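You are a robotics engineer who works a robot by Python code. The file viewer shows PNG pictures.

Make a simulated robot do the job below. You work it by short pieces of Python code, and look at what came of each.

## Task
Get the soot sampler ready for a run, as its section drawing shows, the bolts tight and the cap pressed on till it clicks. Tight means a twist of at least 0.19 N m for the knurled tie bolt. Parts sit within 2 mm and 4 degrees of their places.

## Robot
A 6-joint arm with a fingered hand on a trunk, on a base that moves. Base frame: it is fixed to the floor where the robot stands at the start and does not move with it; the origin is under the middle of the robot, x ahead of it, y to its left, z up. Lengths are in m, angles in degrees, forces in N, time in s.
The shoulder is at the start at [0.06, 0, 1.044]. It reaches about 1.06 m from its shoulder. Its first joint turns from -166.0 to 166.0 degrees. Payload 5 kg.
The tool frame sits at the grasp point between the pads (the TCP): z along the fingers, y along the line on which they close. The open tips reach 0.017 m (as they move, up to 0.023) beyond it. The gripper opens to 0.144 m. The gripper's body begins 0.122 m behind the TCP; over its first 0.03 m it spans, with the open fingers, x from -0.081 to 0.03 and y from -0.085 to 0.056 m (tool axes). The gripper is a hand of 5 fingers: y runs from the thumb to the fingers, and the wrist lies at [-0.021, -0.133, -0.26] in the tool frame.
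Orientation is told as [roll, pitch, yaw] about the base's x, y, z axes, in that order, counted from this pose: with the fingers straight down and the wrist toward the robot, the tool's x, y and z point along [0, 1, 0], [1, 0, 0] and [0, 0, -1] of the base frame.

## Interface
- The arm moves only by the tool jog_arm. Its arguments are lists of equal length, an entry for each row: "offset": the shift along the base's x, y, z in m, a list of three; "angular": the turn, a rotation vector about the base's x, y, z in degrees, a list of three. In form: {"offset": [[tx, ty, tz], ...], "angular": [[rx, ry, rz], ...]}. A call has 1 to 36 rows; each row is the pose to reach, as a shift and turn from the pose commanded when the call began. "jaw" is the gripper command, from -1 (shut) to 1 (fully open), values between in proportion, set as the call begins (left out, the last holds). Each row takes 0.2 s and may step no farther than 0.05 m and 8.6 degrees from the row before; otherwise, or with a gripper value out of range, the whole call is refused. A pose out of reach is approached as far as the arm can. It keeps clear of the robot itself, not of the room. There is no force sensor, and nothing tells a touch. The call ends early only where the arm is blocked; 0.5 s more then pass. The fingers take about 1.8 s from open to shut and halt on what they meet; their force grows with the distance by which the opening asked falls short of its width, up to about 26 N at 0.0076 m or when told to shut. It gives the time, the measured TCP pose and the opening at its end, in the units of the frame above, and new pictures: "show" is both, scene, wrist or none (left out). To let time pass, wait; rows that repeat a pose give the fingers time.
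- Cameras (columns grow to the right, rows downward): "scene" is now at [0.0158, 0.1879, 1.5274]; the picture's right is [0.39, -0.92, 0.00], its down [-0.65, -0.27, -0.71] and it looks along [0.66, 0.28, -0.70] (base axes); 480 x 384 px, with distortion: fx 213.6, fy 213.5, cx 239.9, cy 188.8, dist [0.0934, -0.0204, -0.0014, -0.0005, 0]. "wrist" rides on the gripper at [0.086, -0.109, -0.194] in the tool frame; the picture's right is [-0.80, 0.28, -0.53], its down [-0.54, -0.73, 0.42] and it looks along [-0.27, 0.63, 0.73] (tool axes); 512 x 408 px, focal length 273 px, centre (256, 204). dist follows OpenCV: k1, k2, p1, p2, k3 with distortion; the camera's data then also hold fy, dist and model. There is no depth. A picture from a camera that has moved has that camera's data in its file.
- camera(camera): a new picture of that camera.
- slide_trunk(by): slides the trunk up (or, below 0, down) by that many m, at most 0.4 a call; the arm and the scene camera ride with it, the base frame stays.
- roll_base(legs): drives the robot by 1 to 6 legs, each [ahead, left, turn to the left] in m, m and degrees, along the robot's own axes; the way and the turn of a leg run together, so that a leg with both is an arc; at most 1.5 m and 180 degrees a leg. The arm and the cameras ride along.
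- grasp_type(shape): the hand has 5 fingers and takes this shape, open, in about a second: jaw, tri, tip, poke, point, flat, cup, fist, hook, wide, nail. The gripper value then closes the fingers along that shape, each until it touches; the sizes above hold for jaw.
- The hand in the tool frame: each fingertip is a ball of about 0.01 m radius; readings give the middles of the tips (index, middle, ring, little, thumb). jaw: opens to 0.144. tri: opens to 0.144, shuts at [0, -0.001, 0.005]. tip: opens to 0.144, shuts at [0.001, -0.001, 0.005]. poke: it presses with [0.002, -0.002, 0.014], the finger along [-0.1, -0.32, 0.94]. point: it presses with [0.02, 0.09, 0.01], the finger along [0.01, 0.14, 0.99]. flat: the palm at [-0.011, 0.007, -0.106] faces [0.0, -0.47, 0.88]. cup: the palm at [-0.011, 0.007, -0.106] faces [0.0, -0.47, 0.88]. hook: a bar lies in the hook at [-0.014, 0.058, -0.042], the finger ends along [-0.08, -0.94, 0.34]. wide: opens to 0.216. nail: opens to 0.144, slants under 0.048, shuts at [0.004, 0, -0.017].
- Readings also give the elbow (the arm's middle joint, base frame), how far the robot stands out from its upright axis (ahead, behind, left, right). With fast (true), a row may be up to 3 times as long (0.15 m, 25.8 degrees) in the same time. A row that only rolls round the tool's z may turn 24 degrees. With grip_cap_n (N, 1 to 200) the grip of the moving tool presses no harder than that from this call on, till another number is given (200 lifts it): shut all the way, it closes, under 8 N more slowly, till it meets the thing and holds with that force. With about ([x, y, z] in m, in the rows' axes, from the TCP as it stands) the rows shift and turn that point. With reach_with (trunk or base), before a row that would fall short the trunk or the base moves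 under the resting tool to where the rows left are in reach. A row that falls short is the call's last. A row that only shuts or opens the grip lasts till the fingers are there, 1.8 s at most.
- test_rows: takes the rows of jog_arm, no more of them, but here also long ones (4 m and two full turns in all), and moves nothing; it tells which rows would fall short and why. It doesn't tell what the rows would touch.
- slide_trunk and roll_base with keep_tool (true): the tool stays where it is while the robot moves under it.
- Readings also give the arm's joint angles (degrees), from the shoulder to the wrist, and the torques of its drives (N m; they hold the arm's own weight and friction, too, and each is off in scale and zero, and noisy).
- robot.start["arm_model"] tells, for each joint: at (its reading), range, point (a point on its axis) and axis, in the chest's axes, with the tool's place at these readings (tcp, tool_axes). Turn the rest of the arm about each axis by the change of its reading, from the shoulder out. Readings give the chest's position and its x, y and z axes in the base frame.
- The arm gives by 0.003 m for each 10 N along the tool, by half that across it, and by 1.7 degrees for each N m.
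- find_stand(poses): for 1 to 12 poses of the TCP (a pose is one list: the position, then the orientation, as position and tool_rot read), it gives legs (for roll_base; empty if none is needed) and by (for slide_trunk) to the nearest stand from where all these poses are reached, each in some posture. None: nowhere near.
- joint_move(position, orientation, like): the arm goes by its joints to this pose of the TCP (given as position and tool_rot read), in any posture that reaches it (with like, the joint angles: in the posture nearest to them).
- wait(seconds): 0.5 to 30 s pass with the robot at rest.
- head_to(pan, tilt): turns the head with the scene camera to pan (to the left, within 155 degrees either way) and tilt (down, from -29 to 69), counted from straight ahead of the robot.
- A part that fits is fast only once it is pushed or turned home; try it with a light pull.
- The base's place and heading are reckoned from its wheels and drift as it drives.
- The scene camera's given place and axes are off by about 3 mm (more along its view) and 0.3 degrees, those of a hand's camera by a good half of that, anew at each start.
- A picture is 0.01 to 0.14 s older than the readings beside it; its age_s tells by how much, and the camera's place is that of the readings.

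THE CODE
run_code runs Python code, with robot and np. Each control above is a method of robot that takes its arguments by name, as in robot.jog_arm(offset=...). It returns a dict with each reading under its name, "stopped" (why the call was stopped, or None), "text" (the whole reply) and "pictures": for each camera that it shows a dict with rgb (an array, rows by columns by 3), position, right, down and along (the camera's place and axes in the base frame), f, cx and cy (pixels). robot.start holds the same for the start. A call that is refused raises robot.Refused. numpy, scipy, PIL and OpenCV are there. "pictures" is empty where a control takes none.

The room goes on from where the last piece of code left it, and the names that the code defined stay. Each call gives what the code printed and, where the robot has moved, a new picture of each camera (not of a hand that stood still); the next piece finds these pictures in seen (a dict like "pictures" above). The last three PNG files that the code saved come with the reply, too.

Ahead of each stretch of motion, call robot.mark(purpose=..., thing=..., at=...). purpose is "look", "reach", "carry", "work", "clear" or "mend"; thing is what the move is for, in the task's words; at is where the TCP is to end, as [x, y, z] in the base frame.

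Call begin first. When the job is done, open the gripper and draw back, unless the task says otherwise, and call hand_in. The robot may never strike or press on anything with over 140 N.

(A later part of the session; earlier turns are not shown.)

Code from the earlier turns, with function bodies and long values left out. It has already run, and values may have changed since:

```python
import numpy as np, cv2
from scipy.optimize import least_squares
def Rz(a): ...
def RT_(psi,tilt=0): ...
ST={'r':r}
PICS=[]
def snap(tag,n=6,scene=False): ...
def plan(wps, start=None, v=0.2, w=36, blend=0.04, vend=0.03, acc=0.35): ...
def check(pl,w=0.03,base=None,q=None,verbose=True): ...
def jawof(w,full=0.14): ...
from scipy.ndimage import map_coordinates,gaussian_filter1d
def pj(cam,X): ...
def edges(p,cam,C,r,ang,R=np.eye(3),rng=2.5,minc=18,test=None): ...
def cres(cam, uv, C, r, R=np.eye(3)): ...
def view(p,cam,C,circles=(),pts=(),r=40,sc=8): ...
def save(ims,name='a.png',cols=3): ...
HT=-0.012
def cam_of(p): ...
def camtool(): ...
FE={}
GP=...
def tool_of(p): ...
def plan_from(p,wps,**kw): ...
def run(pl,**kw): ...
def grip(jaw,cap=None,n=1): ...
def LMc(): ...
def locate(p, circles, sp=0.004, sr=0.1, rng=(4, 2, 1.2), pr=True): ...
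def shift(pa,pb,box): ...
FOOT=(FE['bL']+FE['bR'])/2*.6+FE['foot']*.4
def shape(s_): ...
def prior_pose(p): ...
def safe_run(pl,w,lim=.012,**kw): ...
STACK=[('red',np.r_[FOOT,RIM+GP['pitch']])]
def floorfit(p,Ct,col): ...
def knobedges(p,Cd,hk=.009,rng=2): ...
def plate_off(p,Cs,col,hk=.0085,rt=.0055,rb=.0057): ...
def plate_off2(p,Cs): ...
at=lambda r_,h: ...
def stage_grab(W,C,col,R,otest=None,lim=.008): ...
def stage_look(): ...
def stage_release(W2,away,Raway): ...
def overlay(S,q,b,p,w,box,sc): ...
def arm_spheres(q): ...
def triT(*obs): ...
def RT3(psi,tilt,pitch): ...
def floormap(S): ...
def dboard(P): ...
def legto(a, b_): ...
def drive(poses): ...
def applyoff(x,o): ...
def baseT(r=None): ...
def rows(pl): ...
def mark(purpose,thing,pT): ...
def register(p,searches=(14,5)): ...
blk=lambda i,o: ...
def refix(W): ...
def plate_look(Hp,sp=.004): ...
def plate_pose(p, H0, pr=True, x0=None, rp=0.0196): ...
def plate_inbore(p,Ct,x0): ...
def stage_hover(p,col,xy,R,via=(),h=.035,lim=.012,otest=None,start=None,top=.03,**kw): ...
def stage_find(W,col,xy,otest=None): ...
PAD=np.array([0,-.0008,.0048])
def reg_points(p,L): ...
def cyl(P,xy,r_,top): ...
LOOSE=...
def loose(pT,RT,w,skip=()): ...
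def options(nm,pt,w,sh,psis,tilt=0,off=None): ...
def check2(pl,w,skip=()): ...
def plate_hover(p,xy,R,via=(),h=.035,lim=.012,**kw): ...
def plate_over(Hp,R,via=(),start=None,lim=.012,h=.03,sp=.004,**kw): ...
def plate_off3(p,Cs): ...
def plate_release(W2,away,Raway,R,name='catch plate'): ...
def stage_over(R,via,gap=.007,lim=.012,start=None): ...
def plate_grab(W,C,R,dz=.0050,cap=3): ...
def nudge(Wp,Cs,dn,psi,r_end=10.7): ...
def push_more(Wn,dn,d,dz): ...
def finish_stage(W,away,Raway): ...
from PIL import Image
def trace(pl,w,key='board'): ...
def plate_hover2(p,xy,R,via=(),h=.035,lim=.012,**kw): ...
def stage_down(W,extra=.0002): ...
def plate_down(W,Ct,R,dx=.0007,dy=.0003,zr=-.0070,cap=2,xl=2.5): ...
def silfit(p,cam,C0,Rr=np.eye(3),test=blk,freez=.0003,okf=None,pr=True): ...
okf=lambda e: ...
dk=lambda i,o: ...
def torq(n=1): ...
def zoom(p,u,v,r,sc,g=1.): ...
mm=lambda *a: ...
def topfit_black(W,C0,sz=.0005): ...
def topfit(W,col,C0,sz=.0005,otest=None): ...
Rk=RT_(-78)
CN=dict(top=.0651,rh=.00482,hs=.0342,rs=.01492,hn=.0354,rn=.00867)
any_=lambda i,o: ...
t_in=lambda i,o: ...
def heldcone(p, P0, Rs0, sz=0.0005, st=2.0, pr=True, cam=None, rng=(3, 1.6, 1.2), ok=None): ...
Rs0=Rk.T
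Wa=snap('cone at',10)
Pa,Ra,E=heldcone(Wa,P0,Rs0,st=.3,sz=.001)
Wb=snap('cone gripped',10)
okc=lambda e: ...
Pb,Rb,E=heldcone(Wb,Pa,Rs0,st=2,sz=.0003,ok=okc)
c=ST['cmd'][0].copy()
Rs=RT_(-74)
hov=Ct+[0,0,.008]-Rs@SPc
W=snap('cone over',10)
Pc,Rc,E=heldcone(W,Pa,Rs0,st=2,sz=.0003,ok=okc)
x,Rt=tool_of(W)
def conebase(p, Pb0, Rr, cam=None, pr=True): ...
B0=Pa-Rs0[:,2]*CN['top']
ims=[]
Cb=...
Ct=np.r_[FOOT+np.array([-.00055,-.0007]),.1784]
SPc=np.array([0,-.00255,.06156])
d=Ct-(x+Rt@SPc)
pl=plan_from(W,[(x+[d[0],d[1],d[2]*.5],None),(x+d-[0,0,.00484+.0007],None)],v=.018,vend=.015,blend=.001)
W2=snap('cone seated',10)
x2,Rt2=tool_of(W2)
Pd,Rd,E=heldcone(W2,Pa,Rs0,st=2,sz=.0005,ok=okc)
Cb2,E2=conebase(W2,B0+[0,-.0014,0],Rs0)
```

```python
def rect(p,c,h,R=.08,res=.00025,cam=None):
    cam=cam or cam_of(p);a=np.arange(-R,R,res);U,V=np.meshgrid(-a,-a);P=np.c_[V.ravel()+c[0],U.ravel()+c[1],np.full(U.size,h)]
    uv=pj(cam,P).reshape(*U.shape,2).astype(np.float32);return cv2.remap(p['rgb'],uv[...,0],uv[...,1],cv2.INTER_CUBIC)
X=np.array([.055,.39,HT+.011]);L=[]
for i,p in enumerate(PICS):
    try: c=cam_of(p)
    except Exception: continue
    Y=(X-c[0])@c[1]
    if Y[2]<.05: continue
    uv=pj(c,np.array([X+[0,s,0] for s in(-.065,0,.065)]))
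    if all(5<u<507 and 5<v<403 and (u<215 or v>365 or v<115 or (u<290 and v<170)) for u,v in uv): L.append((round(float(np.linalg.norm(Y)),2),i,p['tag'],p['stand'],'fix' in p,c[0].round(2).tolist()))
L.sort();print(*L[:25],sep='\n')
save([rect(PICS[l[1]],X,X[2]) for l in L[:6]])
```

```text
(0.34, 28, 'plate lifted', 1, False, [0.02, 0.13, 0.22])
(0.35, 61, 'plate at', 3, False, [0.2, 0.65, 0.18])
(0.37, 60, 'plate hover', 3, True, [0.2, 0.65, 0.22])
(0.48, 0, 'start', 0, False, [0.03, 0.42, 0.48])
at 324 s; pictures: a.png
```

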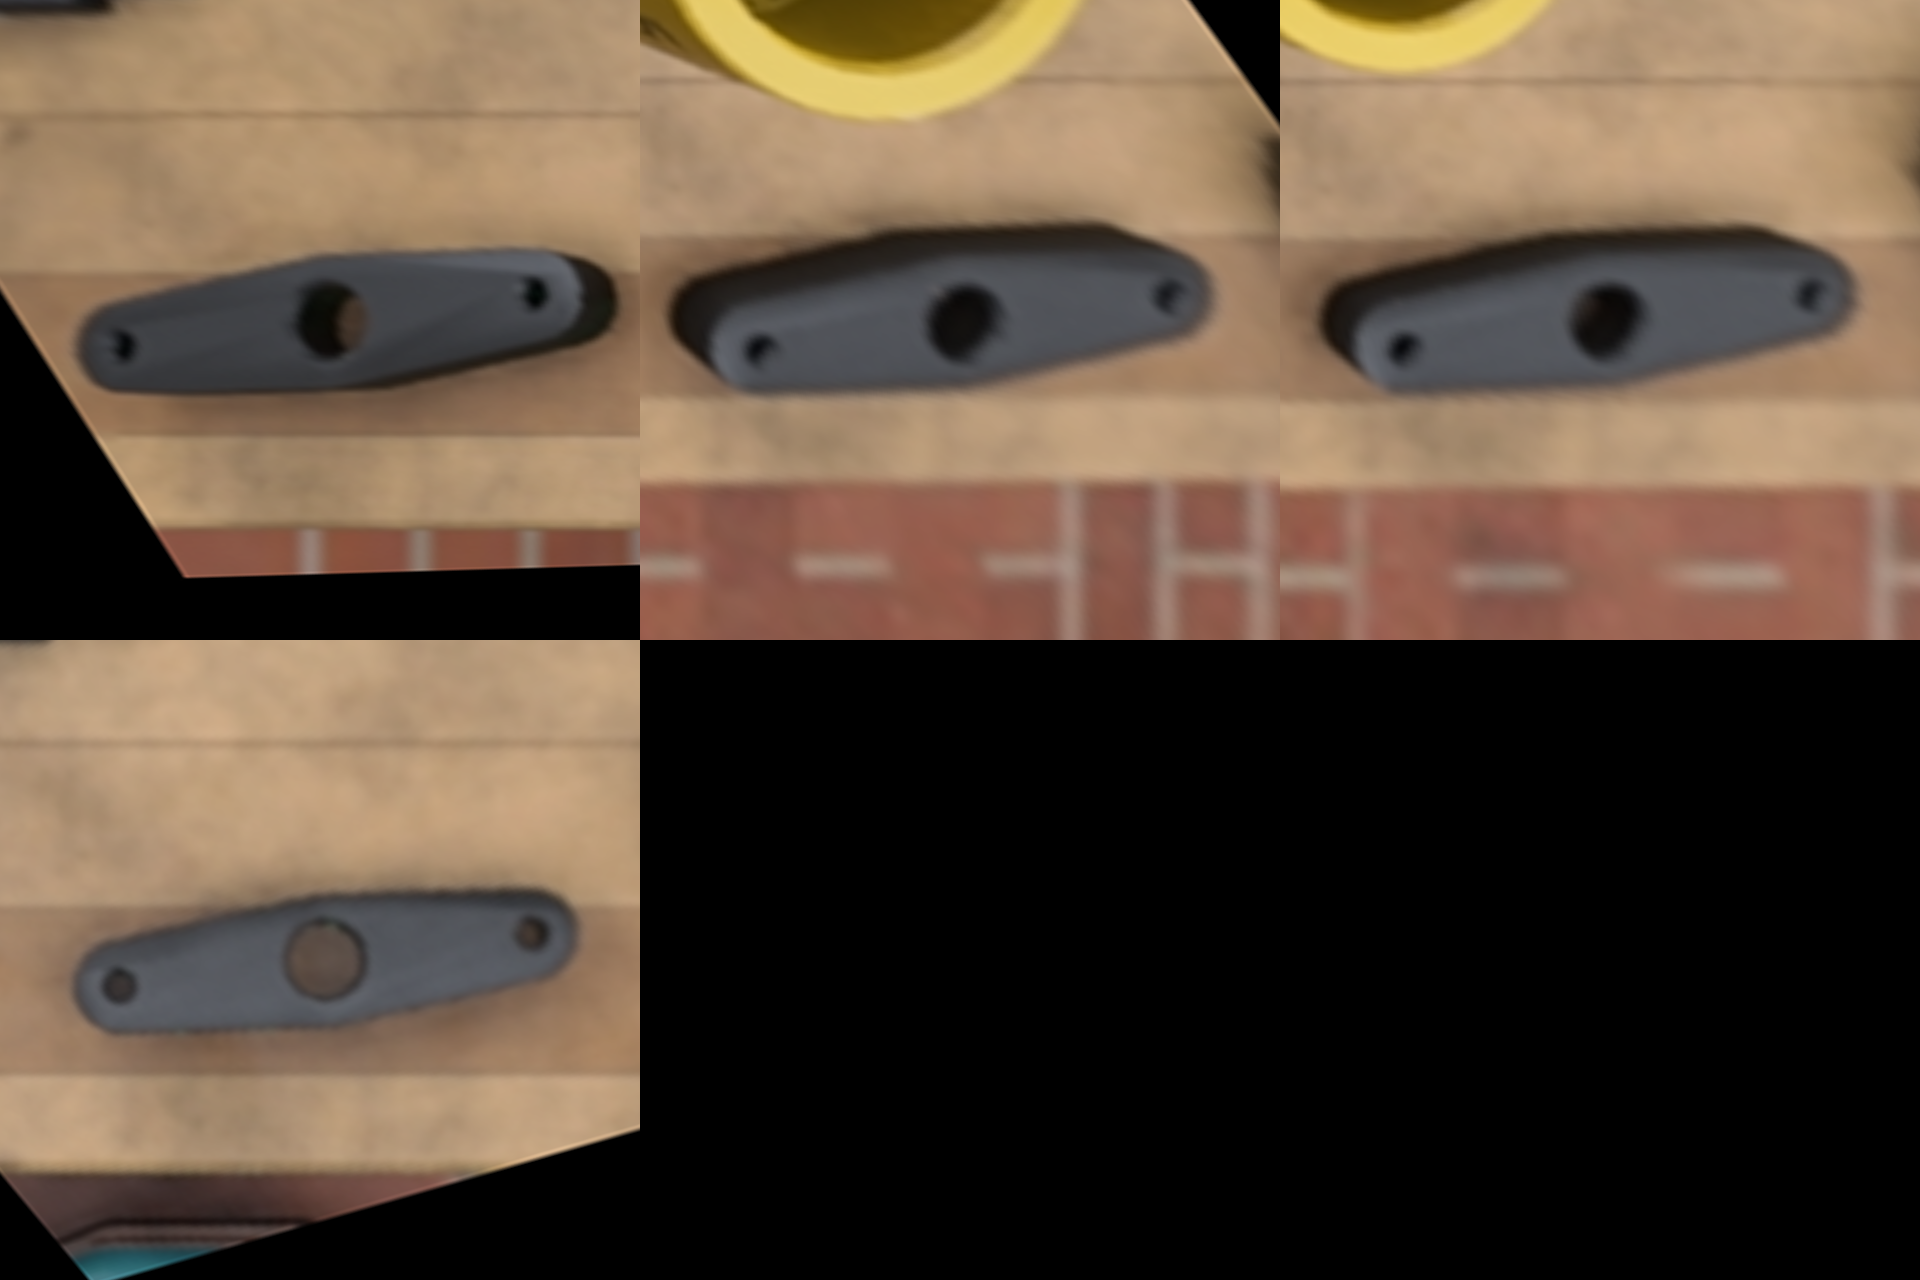

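```python
FE['bar']=np.array([.0547,.388]);BARA=7.4
CT=np.r_[Ct[:2],Ct[2]-.00484+CN['top']];print(CT)
LOOSE['stack']=lambda P:np.minimum(np.minimum(cyl(P,FOOT,.030,.188),cyl(P,FOOT,.023,.199)),np.minimum(cyl(P,FOOT,.016,.2095),cyl(P,FOOT,.010,.2395)))
options('bar',np.r_[FE['bar'],HT+.0095],.045,'tip',[-120,-150,-172.6,7.4])
options('barover',np.r_[FOOT,.22],.032,'tip',[-120,-150,-180,-200,-220,-240])
Rk=RT3(-180+BARA,0,0);gb=np.r_[FE['bar'],HT+.0095]-Rk@PAD
x2,Rt2=tool_of(W2)
pl1=plan_from(W2,[(x2+[0,0,.028],None),(x2+[-.004,-.004,.04],RT_(-84))],v=.1);check(pl1,.045);check2(pl1,.045)
pl=plan([(np.array([.10,.42,.26]),RT_(-120)),(gb+[0,0,.10],Rk),(gb+[0,0,.03],Rk)],start=pl1[1][-1],v=.2,w=45,blend=.06);check(pl,.045);check2(pl,.045);check2((0,[(gb,Rk)]),.045)
```

```text
[0.1792 0.5275 0.2387]
bar -120: e135/65/124 stack 23 | -150: e124/79/130 stack 6 | -172: e117/88/137 stack 42 | 7: e147/37/-137 foot 48
barover -120: e102/115/95 stack 4 | -150: e91/132/105 stack 4 | -180: e85/143/121 stack 4 | -200: e84/142/137 stack 4 | -220: e86/135/157 stack 4 | -240:! e89/129/172 stack 4
rows 4 ikerr 0.00 maxdq 5 q_end [ -9.  -6.   0. 112. -67.  96.  74.] elbow max 118 q6 min 84 q7 72..74 {}
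loose {'stack': 0.01}
rows 15 ikerr 0.00 maxdq 14 q_end [ 20.  21.   0. 116. -44.  92. 134.] elbow max 116 q6 min 92 q7 75..134 {}
loose {'stack': 0.019}
loose {}
at 324 s; pictures: none, as the robot has not moved
```

```python
mark('clear','inlet cone',x2+[-.004,-.004,.04]);grip(jawof(.045))
run(pl1)
Wh=snap('cone after',10);locate(Wh,LMc(),sp=.002)
Cc,Rc,E=heldcone(Wh,CT,np.eye(3),cam=cam_of(Wh),st=1.5,sz=.0005);print('vs foot',(Cc[:2]-FOOT)*1e3)
save([view(Wh,cam_of(Wh),CT-[0,0,.04],[(Ct,GP['ro'])],E,r=50,sc=8)])
```

```text
grip None 326.2 0.0447 [-0.0008, 0.0332, 0.0058] [-0.0117, -0.0053, -0.067] [-0.0006, -0.0354, 0.0038]
stopped None t 327.5 at [0.1767 0.5203 0.2761] err mm [ 0.6 -1.7  0.4] deg [ 0.02 -0.28 -0.08] w 0.045 q [-9.0, -6.4, 0.0, 111.9, -66.5, 95.7, 73.8]
fix [-1.39  1.28 -1.5  -0.45 -0.21  1.16] [(72, 0.13), (72, 0.11), (72, 0.09), (72, 0.1)]
cone top [178.91 527.76 238.65] d [-0.33  0.25 -0.01  0.02 -0.07] [(90, 0.05, 0.1), (51, -0.04, 0.3), (41, 0.01, 0.1)]
vs foot [-0.8915 -0.4502]
at 328 s; pictures: scene, wrist, a.png
```

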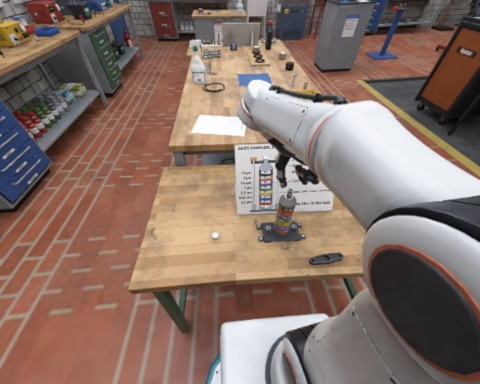

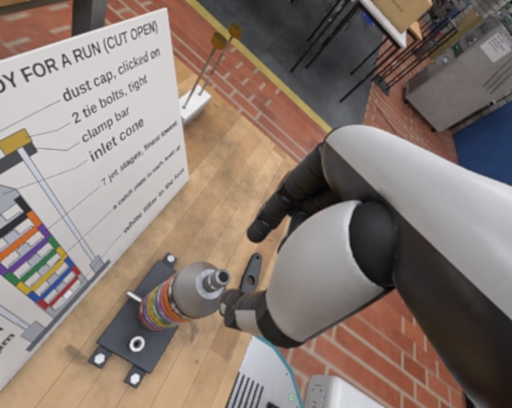

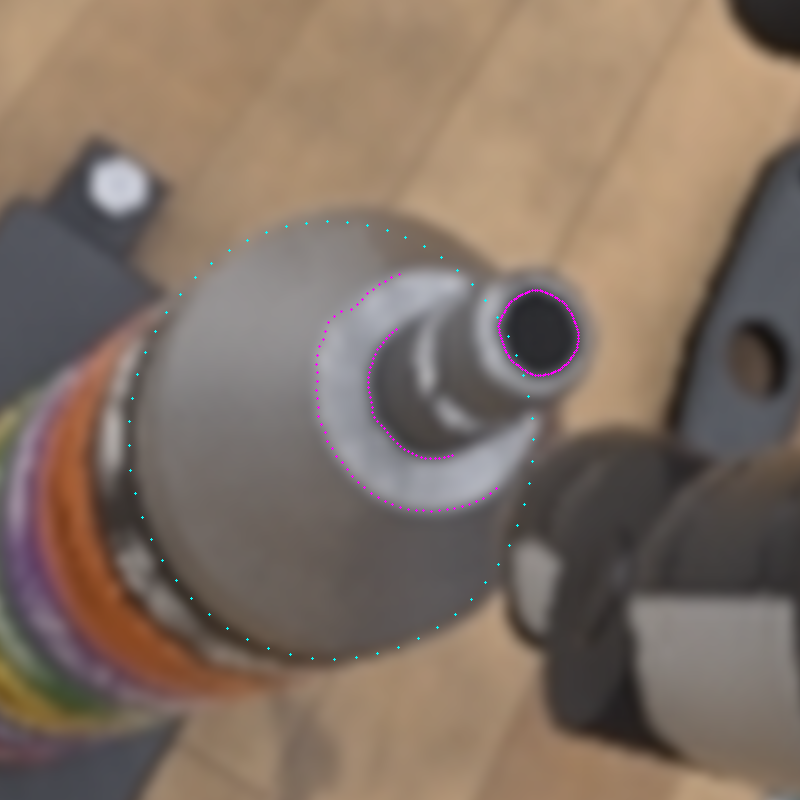

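```python
CT=np.r_[Cc[:2],CT[2]];Wcone=Wh
Rk=RT3(-180+BARA,0,-2.5);gb=np.r_[FE['bar'],HT+.0095]-Rk@PAD
print('tips',Rk@np.array([0,.0225,.0062]),Rk@np.array([0,-.025,.004]))
mark('reach','clamp bar',gb)
pl=plan_from(Wh,[(np.array([.10,.42,.26]),RT_(-120)),(gb+[0,0,.10],Rk),(gb+[0,0,.028],Rk)],v=.2,w=45,blend=.06);assert check2(pl,.045)>.012;safe_run(pl,.045)
W=snap('bar hover',10);prior_pose(W);Wbh=W
save([rect(W,FE['bar'],HT+.011)])
```

```text
tips [-0.0226 -0.0029 -0.0052] [ 0.0246  0.0032 -0.0051]
loose {'stack': 0.019}
rows 15 ikerr 0.00 maxdq 7 q_end [ 20.  23.   0. 115. -45.  95. 134.] elbow max 115 q6 min 95 q7 75..134 {}
stopped None t 331.1 at [0.0546 0.3882 0.0337] err mm [0.4 0.3 0.9] deg [ 0.3  -0.08 -0.01] w 0.0446 q [19.7, 22.7, 0.0, 114.6, -45.0, 95.2, 133.3]
at 331 s; pictures: scene, wrist, a.png
```

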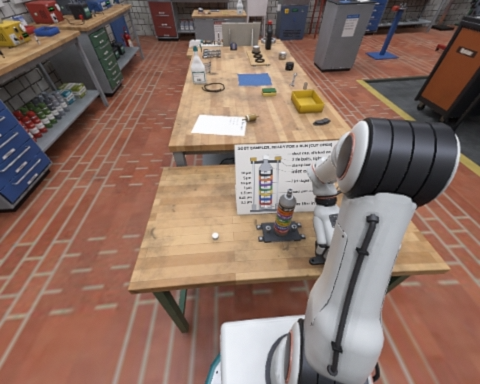

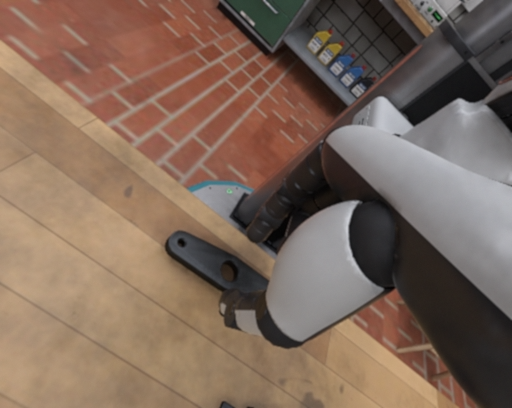

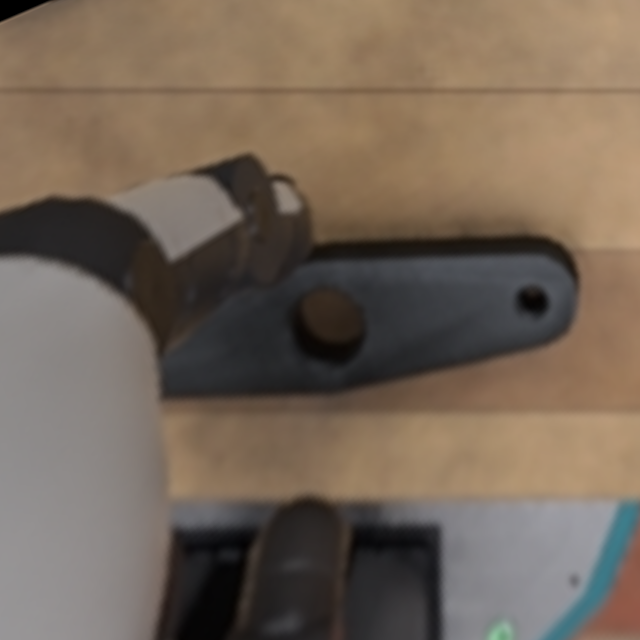

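```python
from scipy.ndimage import spline_filter
def pedges(p,cam,P,Tn,Nn,rng=2.5,minc=14,test=None):
    # edge search round model points P with tangents Tn and outward normals Nn; returns (index, uv, n)
    uv=pj(cam,P);t=pj(cam,P+Tn*1e-4)-uv;n=np.c_[t[:,1],-t[:,0]];n/=np.linalg.norm(n,axis=1)[:,None];n*=np.sign(((pj(cam,P+Nn*1e-4)-uv)*n).sum(1))[:,None]
    d=np.arange(-rng-1.5,rng+1.51,.125);G=uv[:,None]+d[None,:,None]*n[:,None]
    if 'sp' not in p: p['sp']=[spline_filter(p['rgb'][...,c].astype(np.float32),3,output=np.float32) for c in range(3)]
    I=np.stack([map_coordinates(p['sp'][c],[G[...,1],G[...,0]],order=3,prefilter=False,mode='nearest') for c in range(3)],-1)
    g=np.linalg.norm(gaussian_filter1d(I,3,axis=1,order=1),axis=2)*8;ix=[];out=[]
    for i in range(len(P)):
        if not(3<uv[i,0]<508 and 3<uv[i,1]<404): continue
        gi=g[i];ks=[k for k in range(12,len(d)-12) if gi[k]>=gi[k-1] and gi[k]>gi[k+1] and gi[k]>minc*.4 and (test is None or test(I[i,k-12],I[i,k+12]))]
        if not ks: continue
        k=max(ks,key=lambda k:gi[k]*np.exp(-(d[k]/rng)**2*.7));ix.append(i);out.append(uv[i]+(d[k]+.0625*(gi[k-1]-gi[k+1])/(gi[k-1]-2*gi[k]+gi[k+1]))*n[i])
    ix=np.array(ix,int);return ix,np.array(out).reshape(-1,2),n[ix]
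BD=dict(r1=.016,r2=.0113,L=.052,t=.011,rh=.0098,rs=.0036)
def barmodel(D):
    # bar frame: x along, z up, origin on the top face; returns points, normals, kind (0 outline, 1 big hole, 2 small holes)
    a=np.arcsin((D['r1']-D['r2'])/D['L']);P=[];N=[];K=[]
    for s in(1,-1):
        for th in np.linspace(-1,1,25)*(np.pi/2-a): n=np.array([s*np.cos(th),np.sin(th),0]);P.append([s*D['L'],0,0]+n*D['r2']);N.append(n);K.append(0)
        for q in(1,-1):
            n=np.array([s*np.sin(a),q*np.cos(a),0])
            for f_ in np.linspace(.03,.97,20): P.append(np.array([s*D['L']*f_,0,0])+n*(D['r1']*(1-f_)+D['r2']*f_));N.append(n);K.append(0)
        for th in np.radians(np.arange(0,360,15.)): n=np.array([np.cos(th),np.sin(th),0]);P.append([s*D['L'],0,0]+n*D['rs']);N.append(-n);K.append(2)
    for th in np.radians(np.arange(0,360,7.5)): n=np.array([np.cos(th),np.sin(th),0]);P.append(n*D['rh']);N.append(-n);K.append(1)
    return np.array(P),np.array(N),np.array(K)
t_sil=lambda i,o:i.mean()<100 and o.mean()>i.mean()+15 and o[0]-o[2]>i[0]-i[2]+8
t_hole=lambda i,o:i.mean()>o.mean()+8 and abs(i[0]-i[2])<22
def baredges(p,cam,C,R,D,rg,ok=None,sil=t_sil):
    P,N,K=barmodel(D);Pw=C+P@R.T;Nw=N@R.T;Tw=np.cross(Nw,R[:,2]);v=cam[0]-Pw;v/=np.linalg.norm(v,axis=1)[:,None];face=(v*Nw).sum(1);out=[]
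    for m,low,t in[((K==0)&(face<-.03),0,sil),((K==0)&(face>.03),1,sil),((K>0)&(face>.15),0,t_hole),((K==1)&(face<-.1),0,lambda i,o:o[0]-o[2]>i[0]-i[2]+10 or i.mean()>o.mean()+10),((K==1)&(face>.15),1,sil)]:
        I=np.where(m)[0]
        if not len(I): continue
        ix,uv,n=pedges(p,cam,Pw[I]-R[:,2]*D['t']*low,Tw[I],Nw[I],rg,10,t)
        if ok and len(ix): k=ok(uv);ix,uv,n=ix[k],uv[k],n[k]
        if len(ix): out.append((I[ix],low,uv,n))
    return out
def barres(cam,C,R,D,E,bias=0):
    P,N,K=barmodel(D);return np.concatenate([((uv-pj(cam,C+P[I]@R.T-R[:,2]*D['t']*low))*n).sum(1)-bias for I,low,uv,n in E])
pics=[W,PICS[28],PICS[60],PICS[0]];keys=list(BD)
y=np.r_[[BD[k]*1e3 for k in keys],np.tile([0,0,0.],4)];y[6:8]=[-1.5,-.5]
def unpack(y):
    D=dict(zip(keys,y[:6]*1e-3));return D,[(np.r_[FE['bar']+y[6+3*i:8+3*i]*1e-3,HT+D['t']],Rz(-90+BARA+y[8+3*i])) for i in range(4)]
for rg in(3,1.8,1.3):
    D,Ps=unpack(y);Es=[baredges(p,cam_of(p),C,R,D,rg) for p,(C,R) in zip(pics,Ps)]
    def f(y): D,Ps=unpack(y);return np.concatenate([barres(cam_of(p),C,R,D,E,-.25) for p,(C,R),E in zip(pics,Ps,Es)])
    R_=least_squares(f,y,loss='cauchy',f_scale=.3);y=R_.x
D,Ps=unpack(y);print({k:round(v*1e3,2) for k,v in D.items()},y[6:].reshape(4,3).round(2),np.median(np.abs(R_.fun)))
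save([view(p,cam_of(p),C,[],[e[2] for e in E],r=65,sc=6) for p,(C,R),E in zip(pics,Ps,Es)],cols=2)
```

```text
{'r1': np.float64(17.33), 'r2': np.float64(12.26), 'L': np.float64(51.99), 't': np.float64(9.42), 'rh': np.float64(8.64), 'rs': np.float64(2.53)} [[-2.61 -0.85 -0.04]
 [ 0.44  1.14 -0.18]
 [-0.67 -0.98 -0.16]
 [ 0.35  0.49 -0.32]] 0.15058325167391967
at 331 s; pictures: a.png
```

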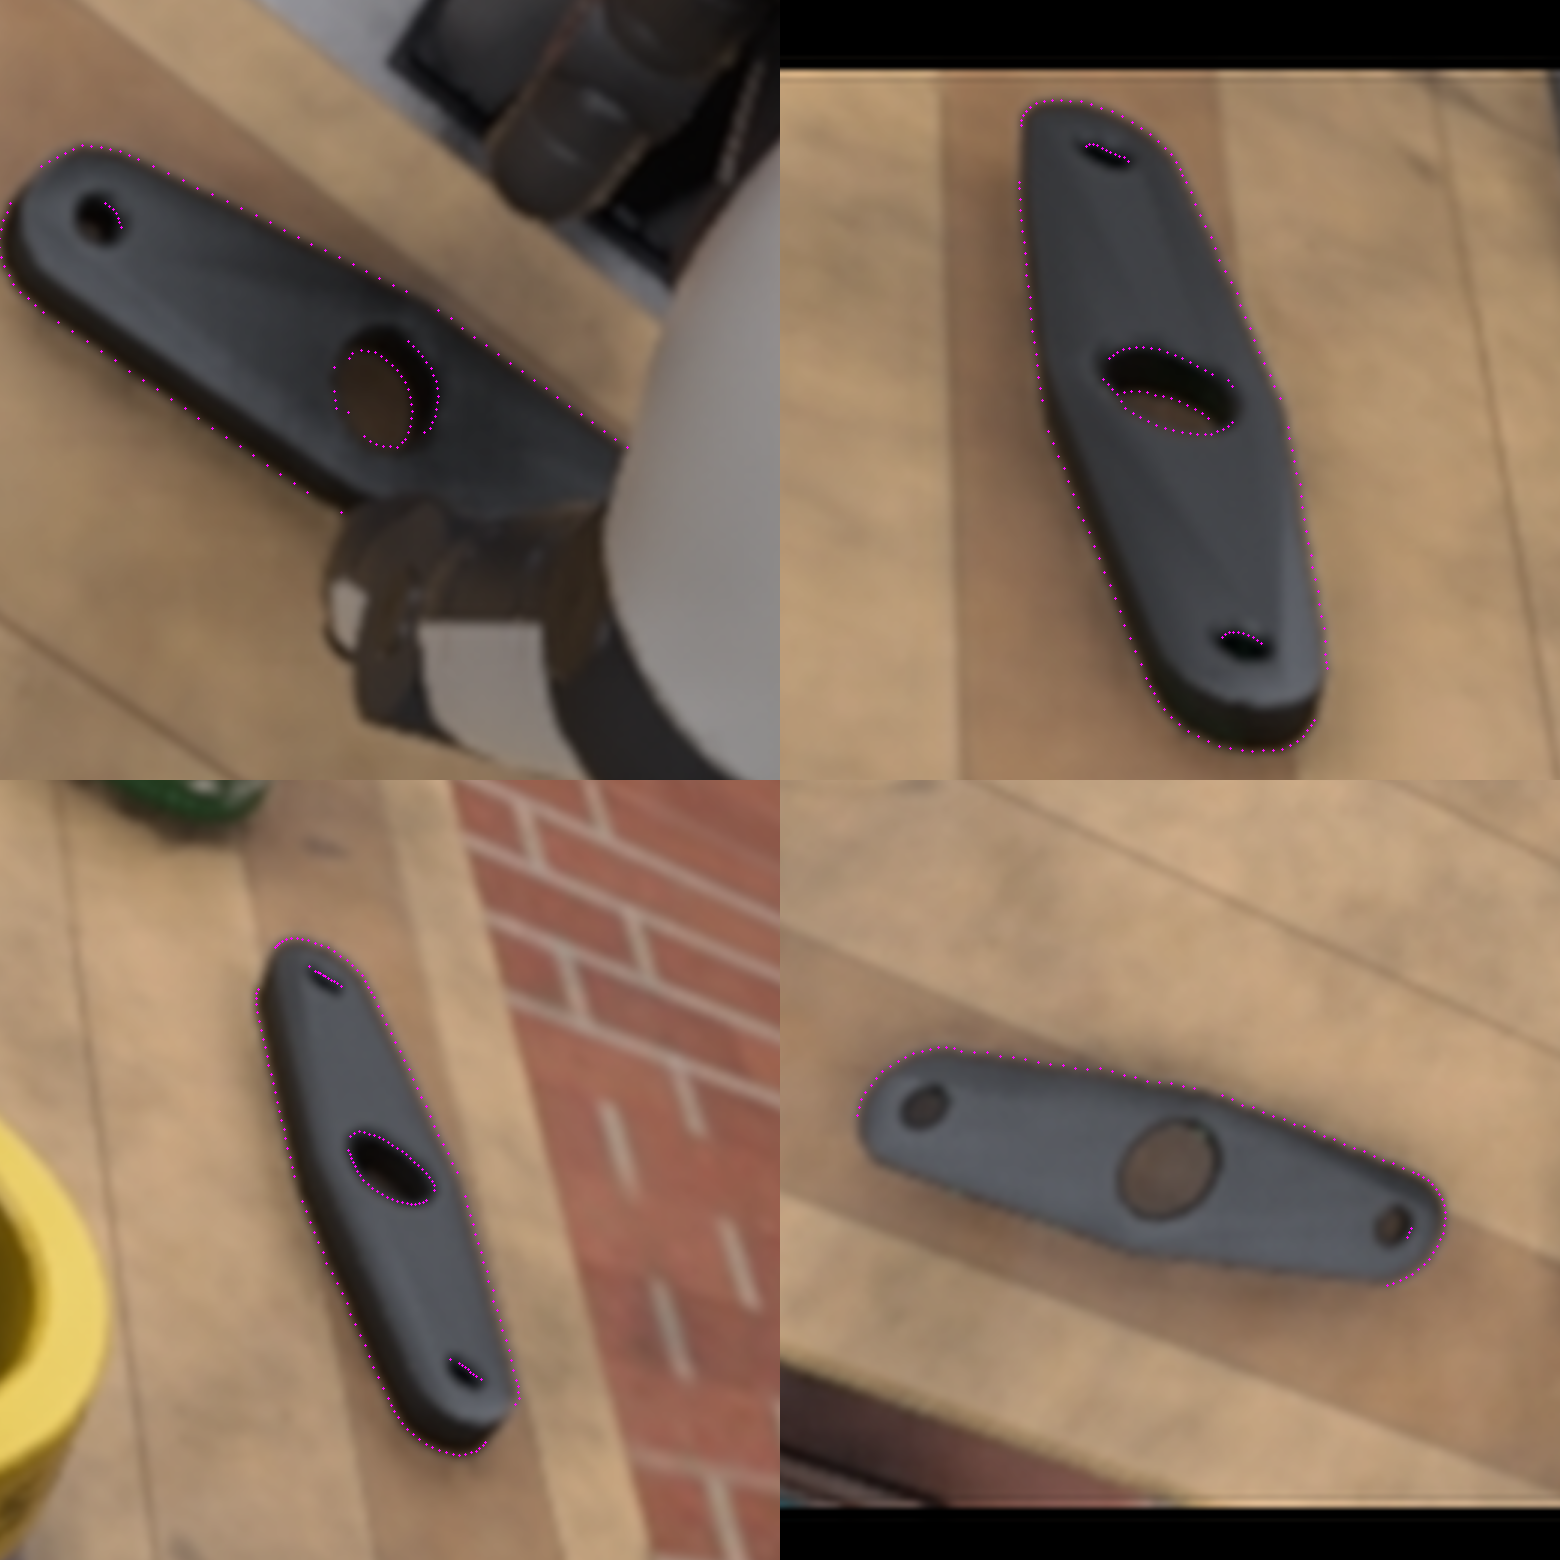

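```python
BD=dict(r1=.01733,r2=.01226,L=.052,t=.0094,rh=.0088,rs=.0030)
def barfit(p,cam,C0,R0,sz=.0005,st=1.5,ok=None,sil=t_sil,rgs=(3,1.8,1.3),pr=True,sxy=5):
    x=np.zeros(6);pose=lambda x:(C0+R0@x[:3]*1e-3,R0@cv2.Rodrigues(np.radians(x[3:]))[0])
    for rg in rgs:
        E=baredges(p,cam,*pose(x),BD,rg,ok,sil);sg=.8 if rg>2 else .3;rob=lambda e:np.sign(e)*np.sqrt(2*np.log1p(e*e/2))
        x=least_squares(lambda x:np.r_[rob(barres(cam,*pose(x),BD,E,-.25)/sg)*.45,x[:2]/sxy,x[2]/(sz*1e3),x[3:5]/st,x[5]/5],x).x
    if pr: print(p['tag'],'bar',(pose(x)[0]*1e3).round(2),'d',x.round(2),[len(e[0]) for e in E],'mad %.2f'%np.median(np.abs(barres(cam,*pose(x),BD,E,-.25))))
    return (*pose(x),[e[2] for e in E])
Cb,Rb,E=barfit(W,cam_of(W),np.r_[FE['bar']+[-.0022,-.001],HT+.0102],Rz(-90+BARA),sz=.0003,st=.2)
PADB=np.array([0,-.0013,.0051])
g=np.r_[Cb[:2],HT+.0090]-Rk@PADB
pl=plan_from(W,[(g+[0,0,.012],Rk),(g,Rk)],v=.06);safe_run(pl,.045,.008,jaw=jawof(.040))
Wa=snap('bar at',10);P0=Rk.T@(Cb-g);Rb0=Rk.T@Rb;Pa,Ra,E=barfit(Wa,camtool(),P0,Rb0,sz=.001,st=.2);print(P0*1e3,ST['r']['joint torques'],W['read']['joint torques'])
save([view(Wa,camtool(),np.array([.01,0,0]),[],E,r=65,sc=7)])
```

```text
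bar hover bar [ 52.44 386.88   0.57] d [ 0.12 -0.08 -0.19 -0.02  0.03 -0.06] [48, 34, 24, 16, 17] mad 0.14
rows 3 ikerr 0.00 maxdq 2 q_end [ 20.  26.   0. 115. -44.  91. 136.] elbow max 115 q6 min 91 q7 135..136 {}
stopped None t 332.1 at [0.052  0.386  0.0083] err mm [ 0.6 -0.8  3.6] deg [-0.25 -0.39  0.04] w 0.0391 q [19.8, 25.3, 0.0, 115.5, -43.7, 90.5, 136.6]
bar at bar [-0.28 -1.01  6.46] d [-0.28 -0.35 -2.36  0.   -0.    0.22] [37, 32, 26, 16, 9] mad 0.14
[-0.     -1.2558  4.0885] [0.13, -19.11, -0.41, -7.47, -0.43, 1.06, -0.01] [0.14, -21.51, -0.37, -9.59, -0.75, 1.46, 0.04]
at 332 s; pictures: scene, wrist, a.png
```

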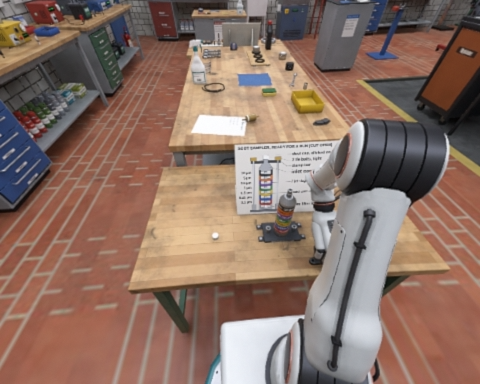

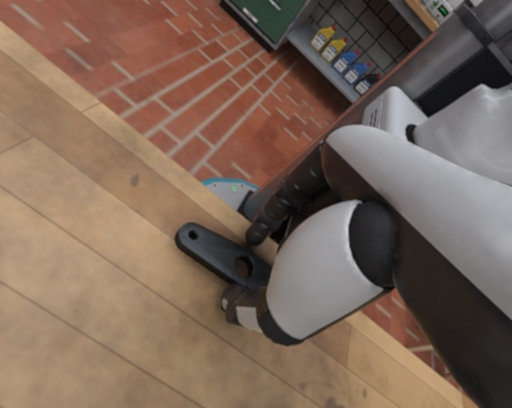

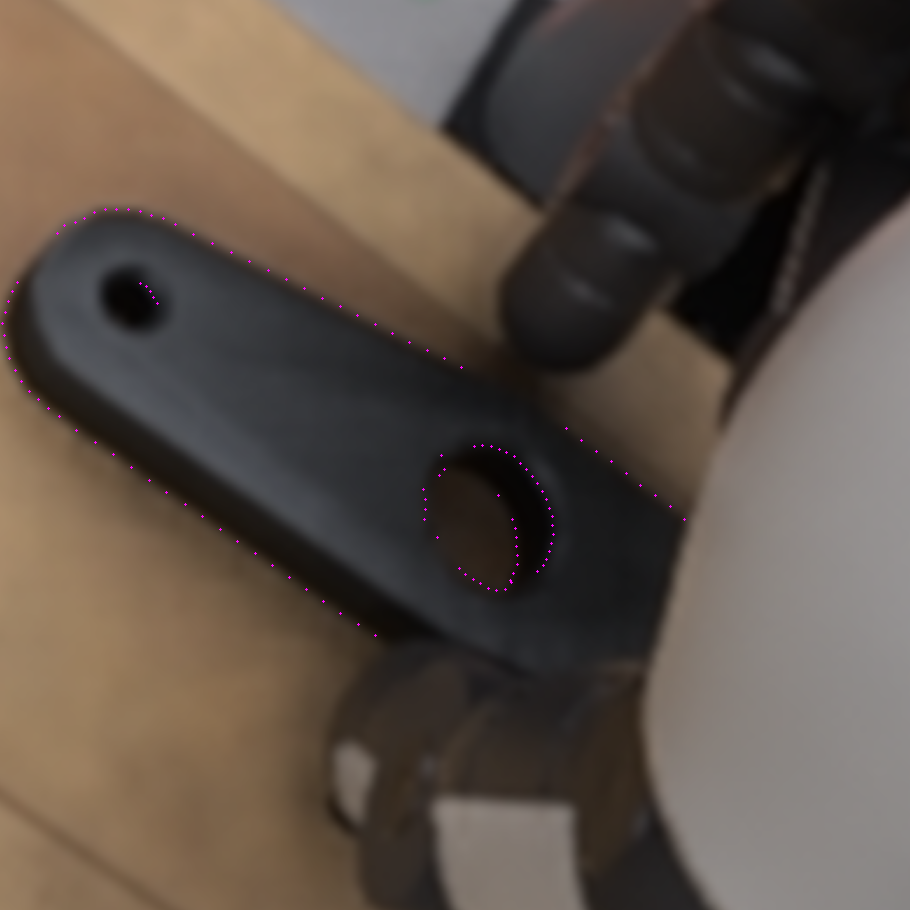

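```python
x,Rt=ST['cmd']
run(((x,Rt),[(x+[0,0,.0014],Rt)]),jaw=-1,grip_cap_n=12);grip(-1,12)
Wb=snap('bar gripped',10);Pb,Rb_,E=barfit(Wb,camtool(),Pa,Ra,sz=.0005,st=1);print(ST['r']['joint torques'])
save([view(Wb,camtool(),np.array([.01,0,0]),[],E,r=65,sc=7)])
```

```text
stopped None t 332.8 at [0.0523 0.386  0.0085] err mm [ 0.9 -0.7  2.4] deg [-0.18 -0.16  0.05] w 0.0292 q [19.9, 25.3, 0.0, 115.4, -43.8, 90.7, 136.3]
grip None 333.5 0.0311 [0.0005, 0.0228, 0.0048] [-0.0126, -0.0044, -0.0751] [-0.0001, -0.026, 0.0045]
bar gripped bar [-1.16 -1.06  6.9 ] d [-0.88  0.03 -0.44 -0.18  0.29 -0.42] [37, 31, 26, 18, 8] mad 0.18
[-0.33, -20.48, -0.78, -8.93, -0.81, 1.67, -0.01]
at 333 s; pictures: scene, wrist, a.png
```

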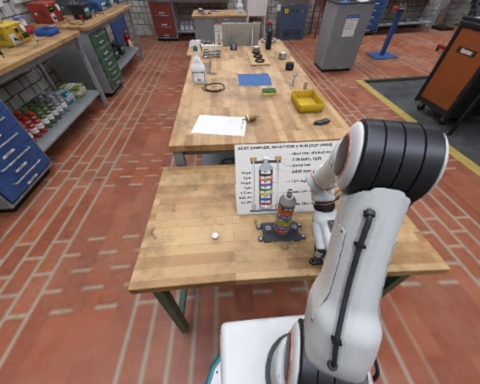

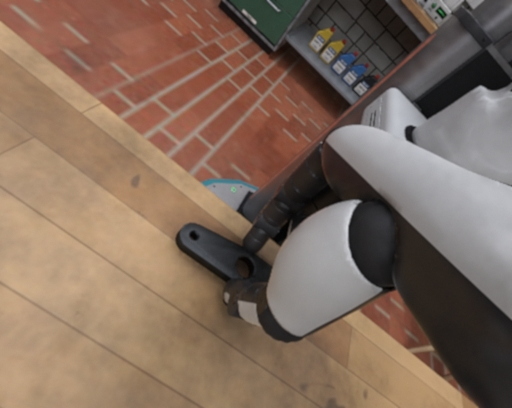

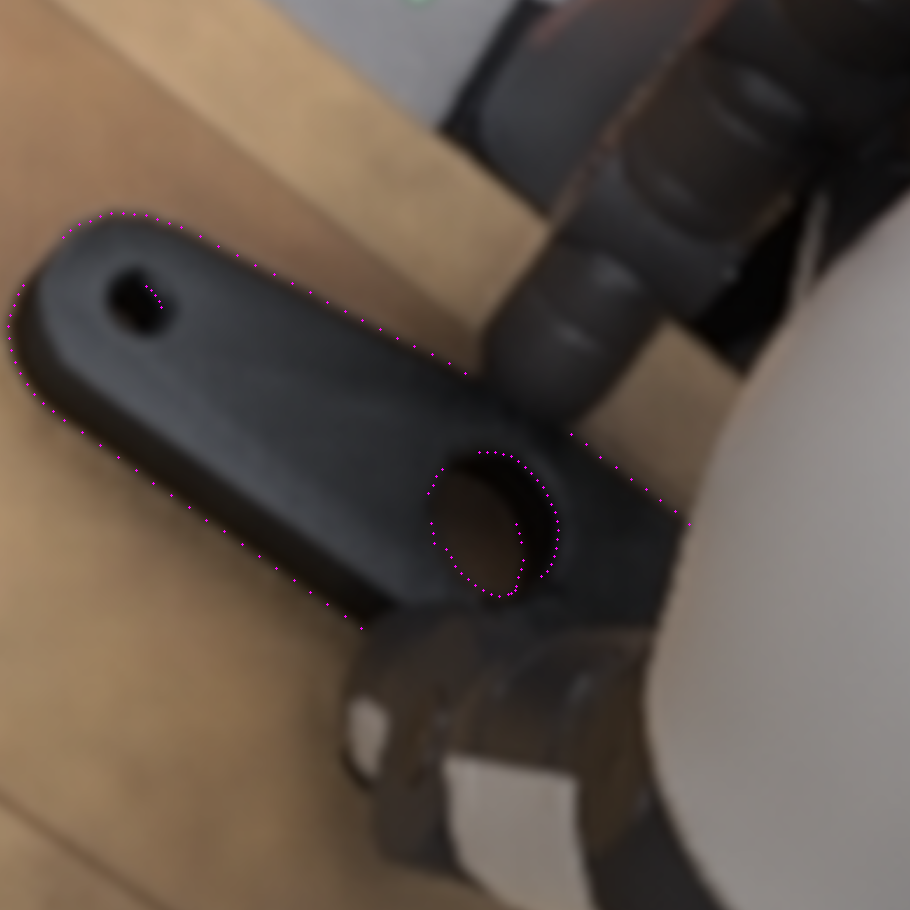

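```python
x,Rt=ST['cmd'];mark('carry','clamp bar',np.r_[FOOT,.226])
run(((x,Rt),[(x+[0,0,h],Rt) for h in(.003,.007,.012)]))
Wl=snap('bar lifted',10);Pl,Rl,E=barfit(Wl,camtool(),Pb,Ra,sz=.0007,st=3);print(ST['r']['joint torques'],ST['r']['fingertips'])
save([view(Wl,camtool(),np.array([.01,0,0]),[],E,r=65,sc=7)])
```

```text
stopped None t 334.7 at [0.0515 0.3847 0.0187] err mm [ 0.1 -2.1  0.6] deg [-0.19  0.05  0.09] w 0.0269 q [19.9, 24.2, 0.0, 115.2, -44.5, 92.6, 135.2]
bar lifted bar [-0.4   0.82  7.37] d [ 0.76 -1.9  -0.39  7.84  3.05 -1.04] [37, 10, 25, 12] mad 0.20
[0.15, -22.1, -0.87, -9.51, -0.88, 1.7, 0.04] [[0.0016, 0.0195, 0.0055], [-0.0124, -0.0031, -0.0829], [-0.0353, -0.0073, -0.0935], [-0.0522, -0.0092, -0.0998], [0.0006, -0.021, 0.0029]]
at 335 s; pictures: scene, wrist, a.png
```

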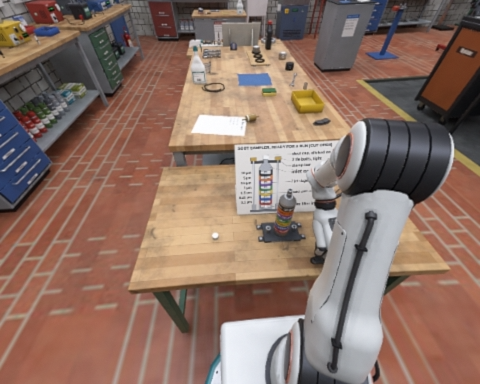

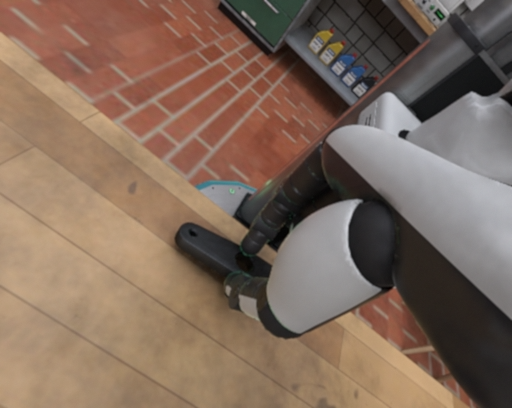

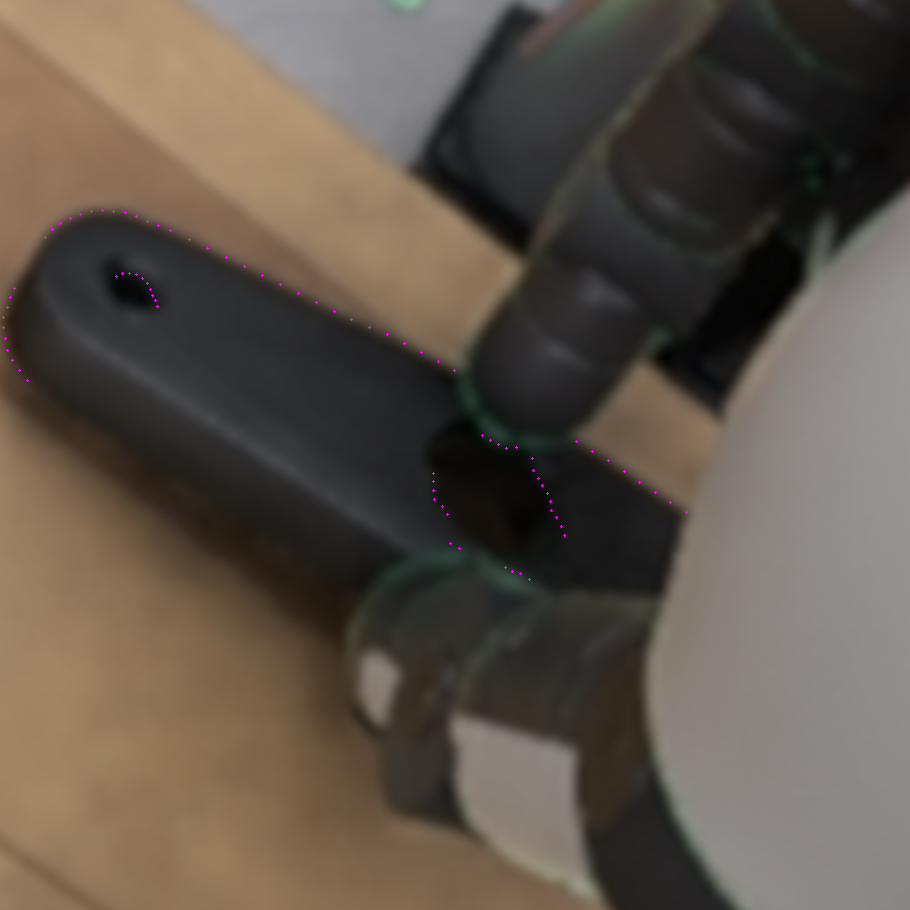

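```python
Wl2=snap('bar rolled',6,scene=True)
r=robot.camera(camera='wrist');print({k:r[k] for k in r if k not in('pictures','text')})
save([zoom(Wl2,235,262,65,7,.6),zoom(Wb,235,262,65,7,.6)])
Image.fromarray(cv2.resize(ST['s']['rgb'][225:285,290:360],None,fx=12,fy=12,interpolation=cv2.INTER_CUBIC)).save('s.png')
```

```text
{'stopped': None, 'taken': ''}
at 335 s; pictures: a.png, s.png
```

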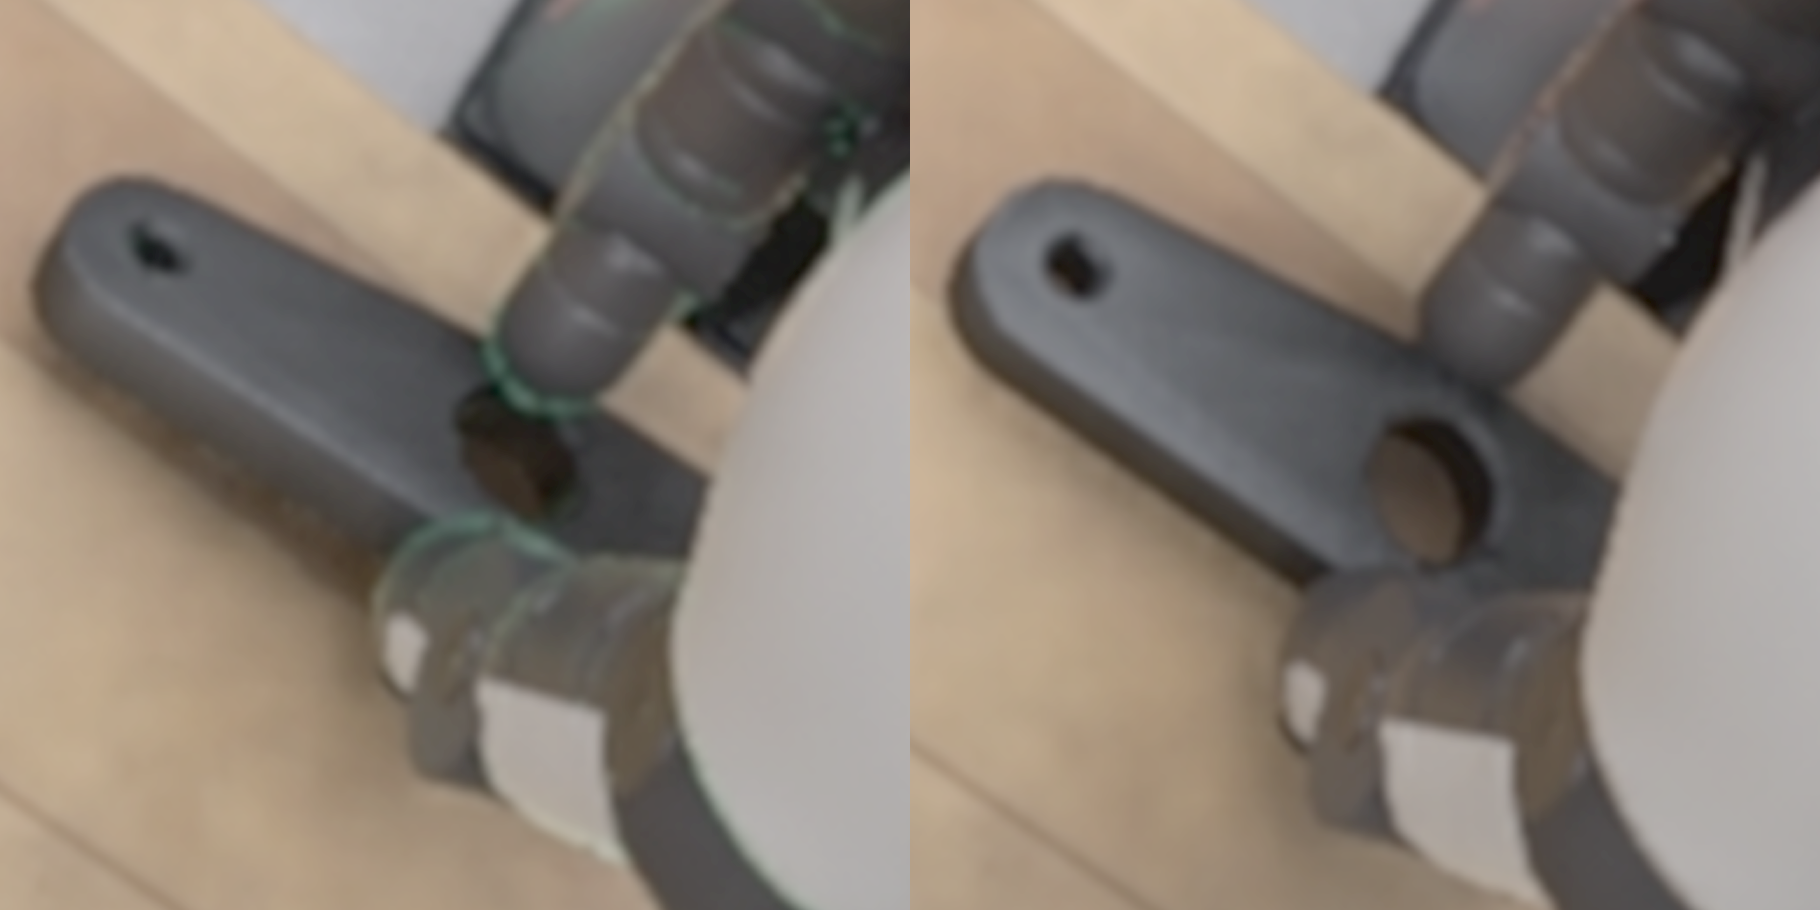

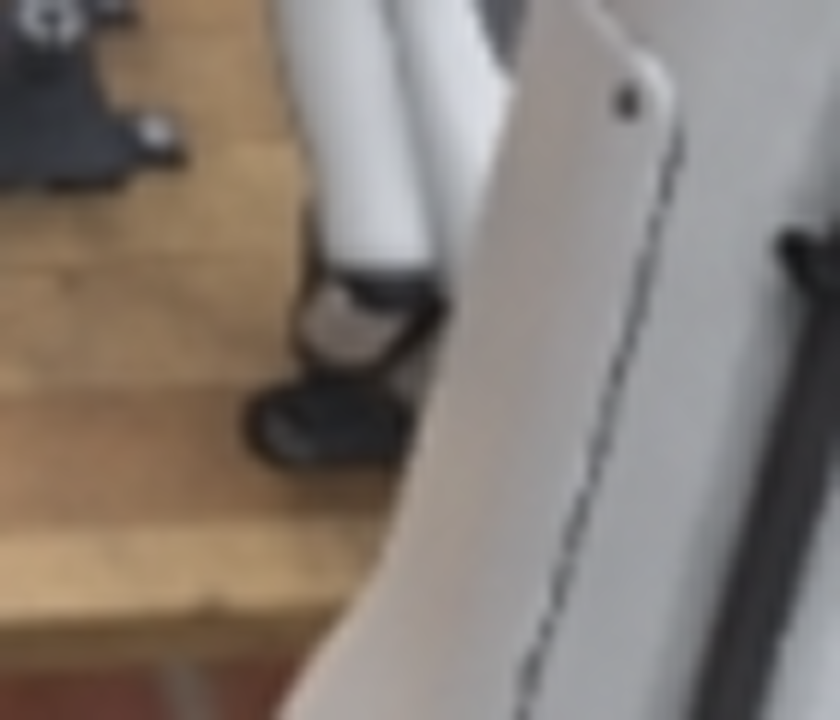

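```python
for p in (Wbh,Wa,Wb,Wl): print(p['tag'],p['read']['fingertips'][0],p['read']['fingertips'][4],p['read']['joint torques'])
x,Rt=ST['cmd'];mark('mend','clamp bar',x-[0,0,.011])
run(((x,Rt),[(x-[0,0,.002],Rt),(x-[0,0,.004],Rt)]),grip_cap_n=4)
x,Rt=ST['cmd'];run(((x,Rt),[(x-[0,0,.001],Rt),(x-[0,0,.002],Rt)]),jaw=jawof(.043))
W=snap('bar back',10);prior_pose(W);Cb2,Rb2,E=barfit(W,cam_of(W),Cb,Rb,sz=.0007,st=.5,rgs=(5,2.5,1.5,1.3));print(ST['r']['fingertips'])
save([view(W,camtool(),np.array([.01,0,0]),[],E,r=65,sc=7)])
```

```text
bar hover [-0.0008, 0.0332, 0.0058] [-0.0006, -0.0354, 0.0038] [0.14, -21.51, -0.37, -9.59, -0.75, 1.46, 0.04]
bar at [-0.0004, 0.0304, 0.006] [-0.0008, -0.0314, 0.004] [0.13, -19.11, -0.41, -7.47, -0.43, 1.06, -0.01]
bar gripped [0.0005, 0.0228, 0.0048] [-0.0001, -0.026, 0.0045] [-0.33, -20.48, -0.78, -8.93, -0.81, 1.67, -0.01]
bar lifted [0.0016, 0.0195, 0.0055] [0.0006, -0.021, 0.0029] [0.15, -22.1, -0.87, -9.51, -0.88, 1.7, 0.04]
stopped None t 335.6 at [0.0505 0.3845 0.0148] err mm [-0.8 -2.2  0.7] deg [-0.28  0.05  0.07] w 0.0256 q [19.9, 24.7, 0.0, 115.2, -44.4, 92.1, 135.5]
stopped None t 336.5 at [0.0506 0.3847 0.0129] err mm [-0.7 -2.1  0.8] deg [-0.15 -0.04  0.13] w 0.0464 q [19.9, 24.8, 0.0, 115.2, -44.3, 91.8, 135.7]
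bar back bar [ 47.68 386.7   -0.09] d [-0.44 -4.74 -0.66 -0.17  0.02 -0.13] [42, 33, 25, 18, 17] mad 0.23
[[0.0004, 0.0333, 0.0047], [-0.0121, -0.005, -0.0695], [-0.0352, -0.0094, -0.0794], [-0.0517, -0.0106, -0.0878], [0.0, -0.0335, 0.0034]]
at 336 s; pictures: scene, wrist, a.png
```

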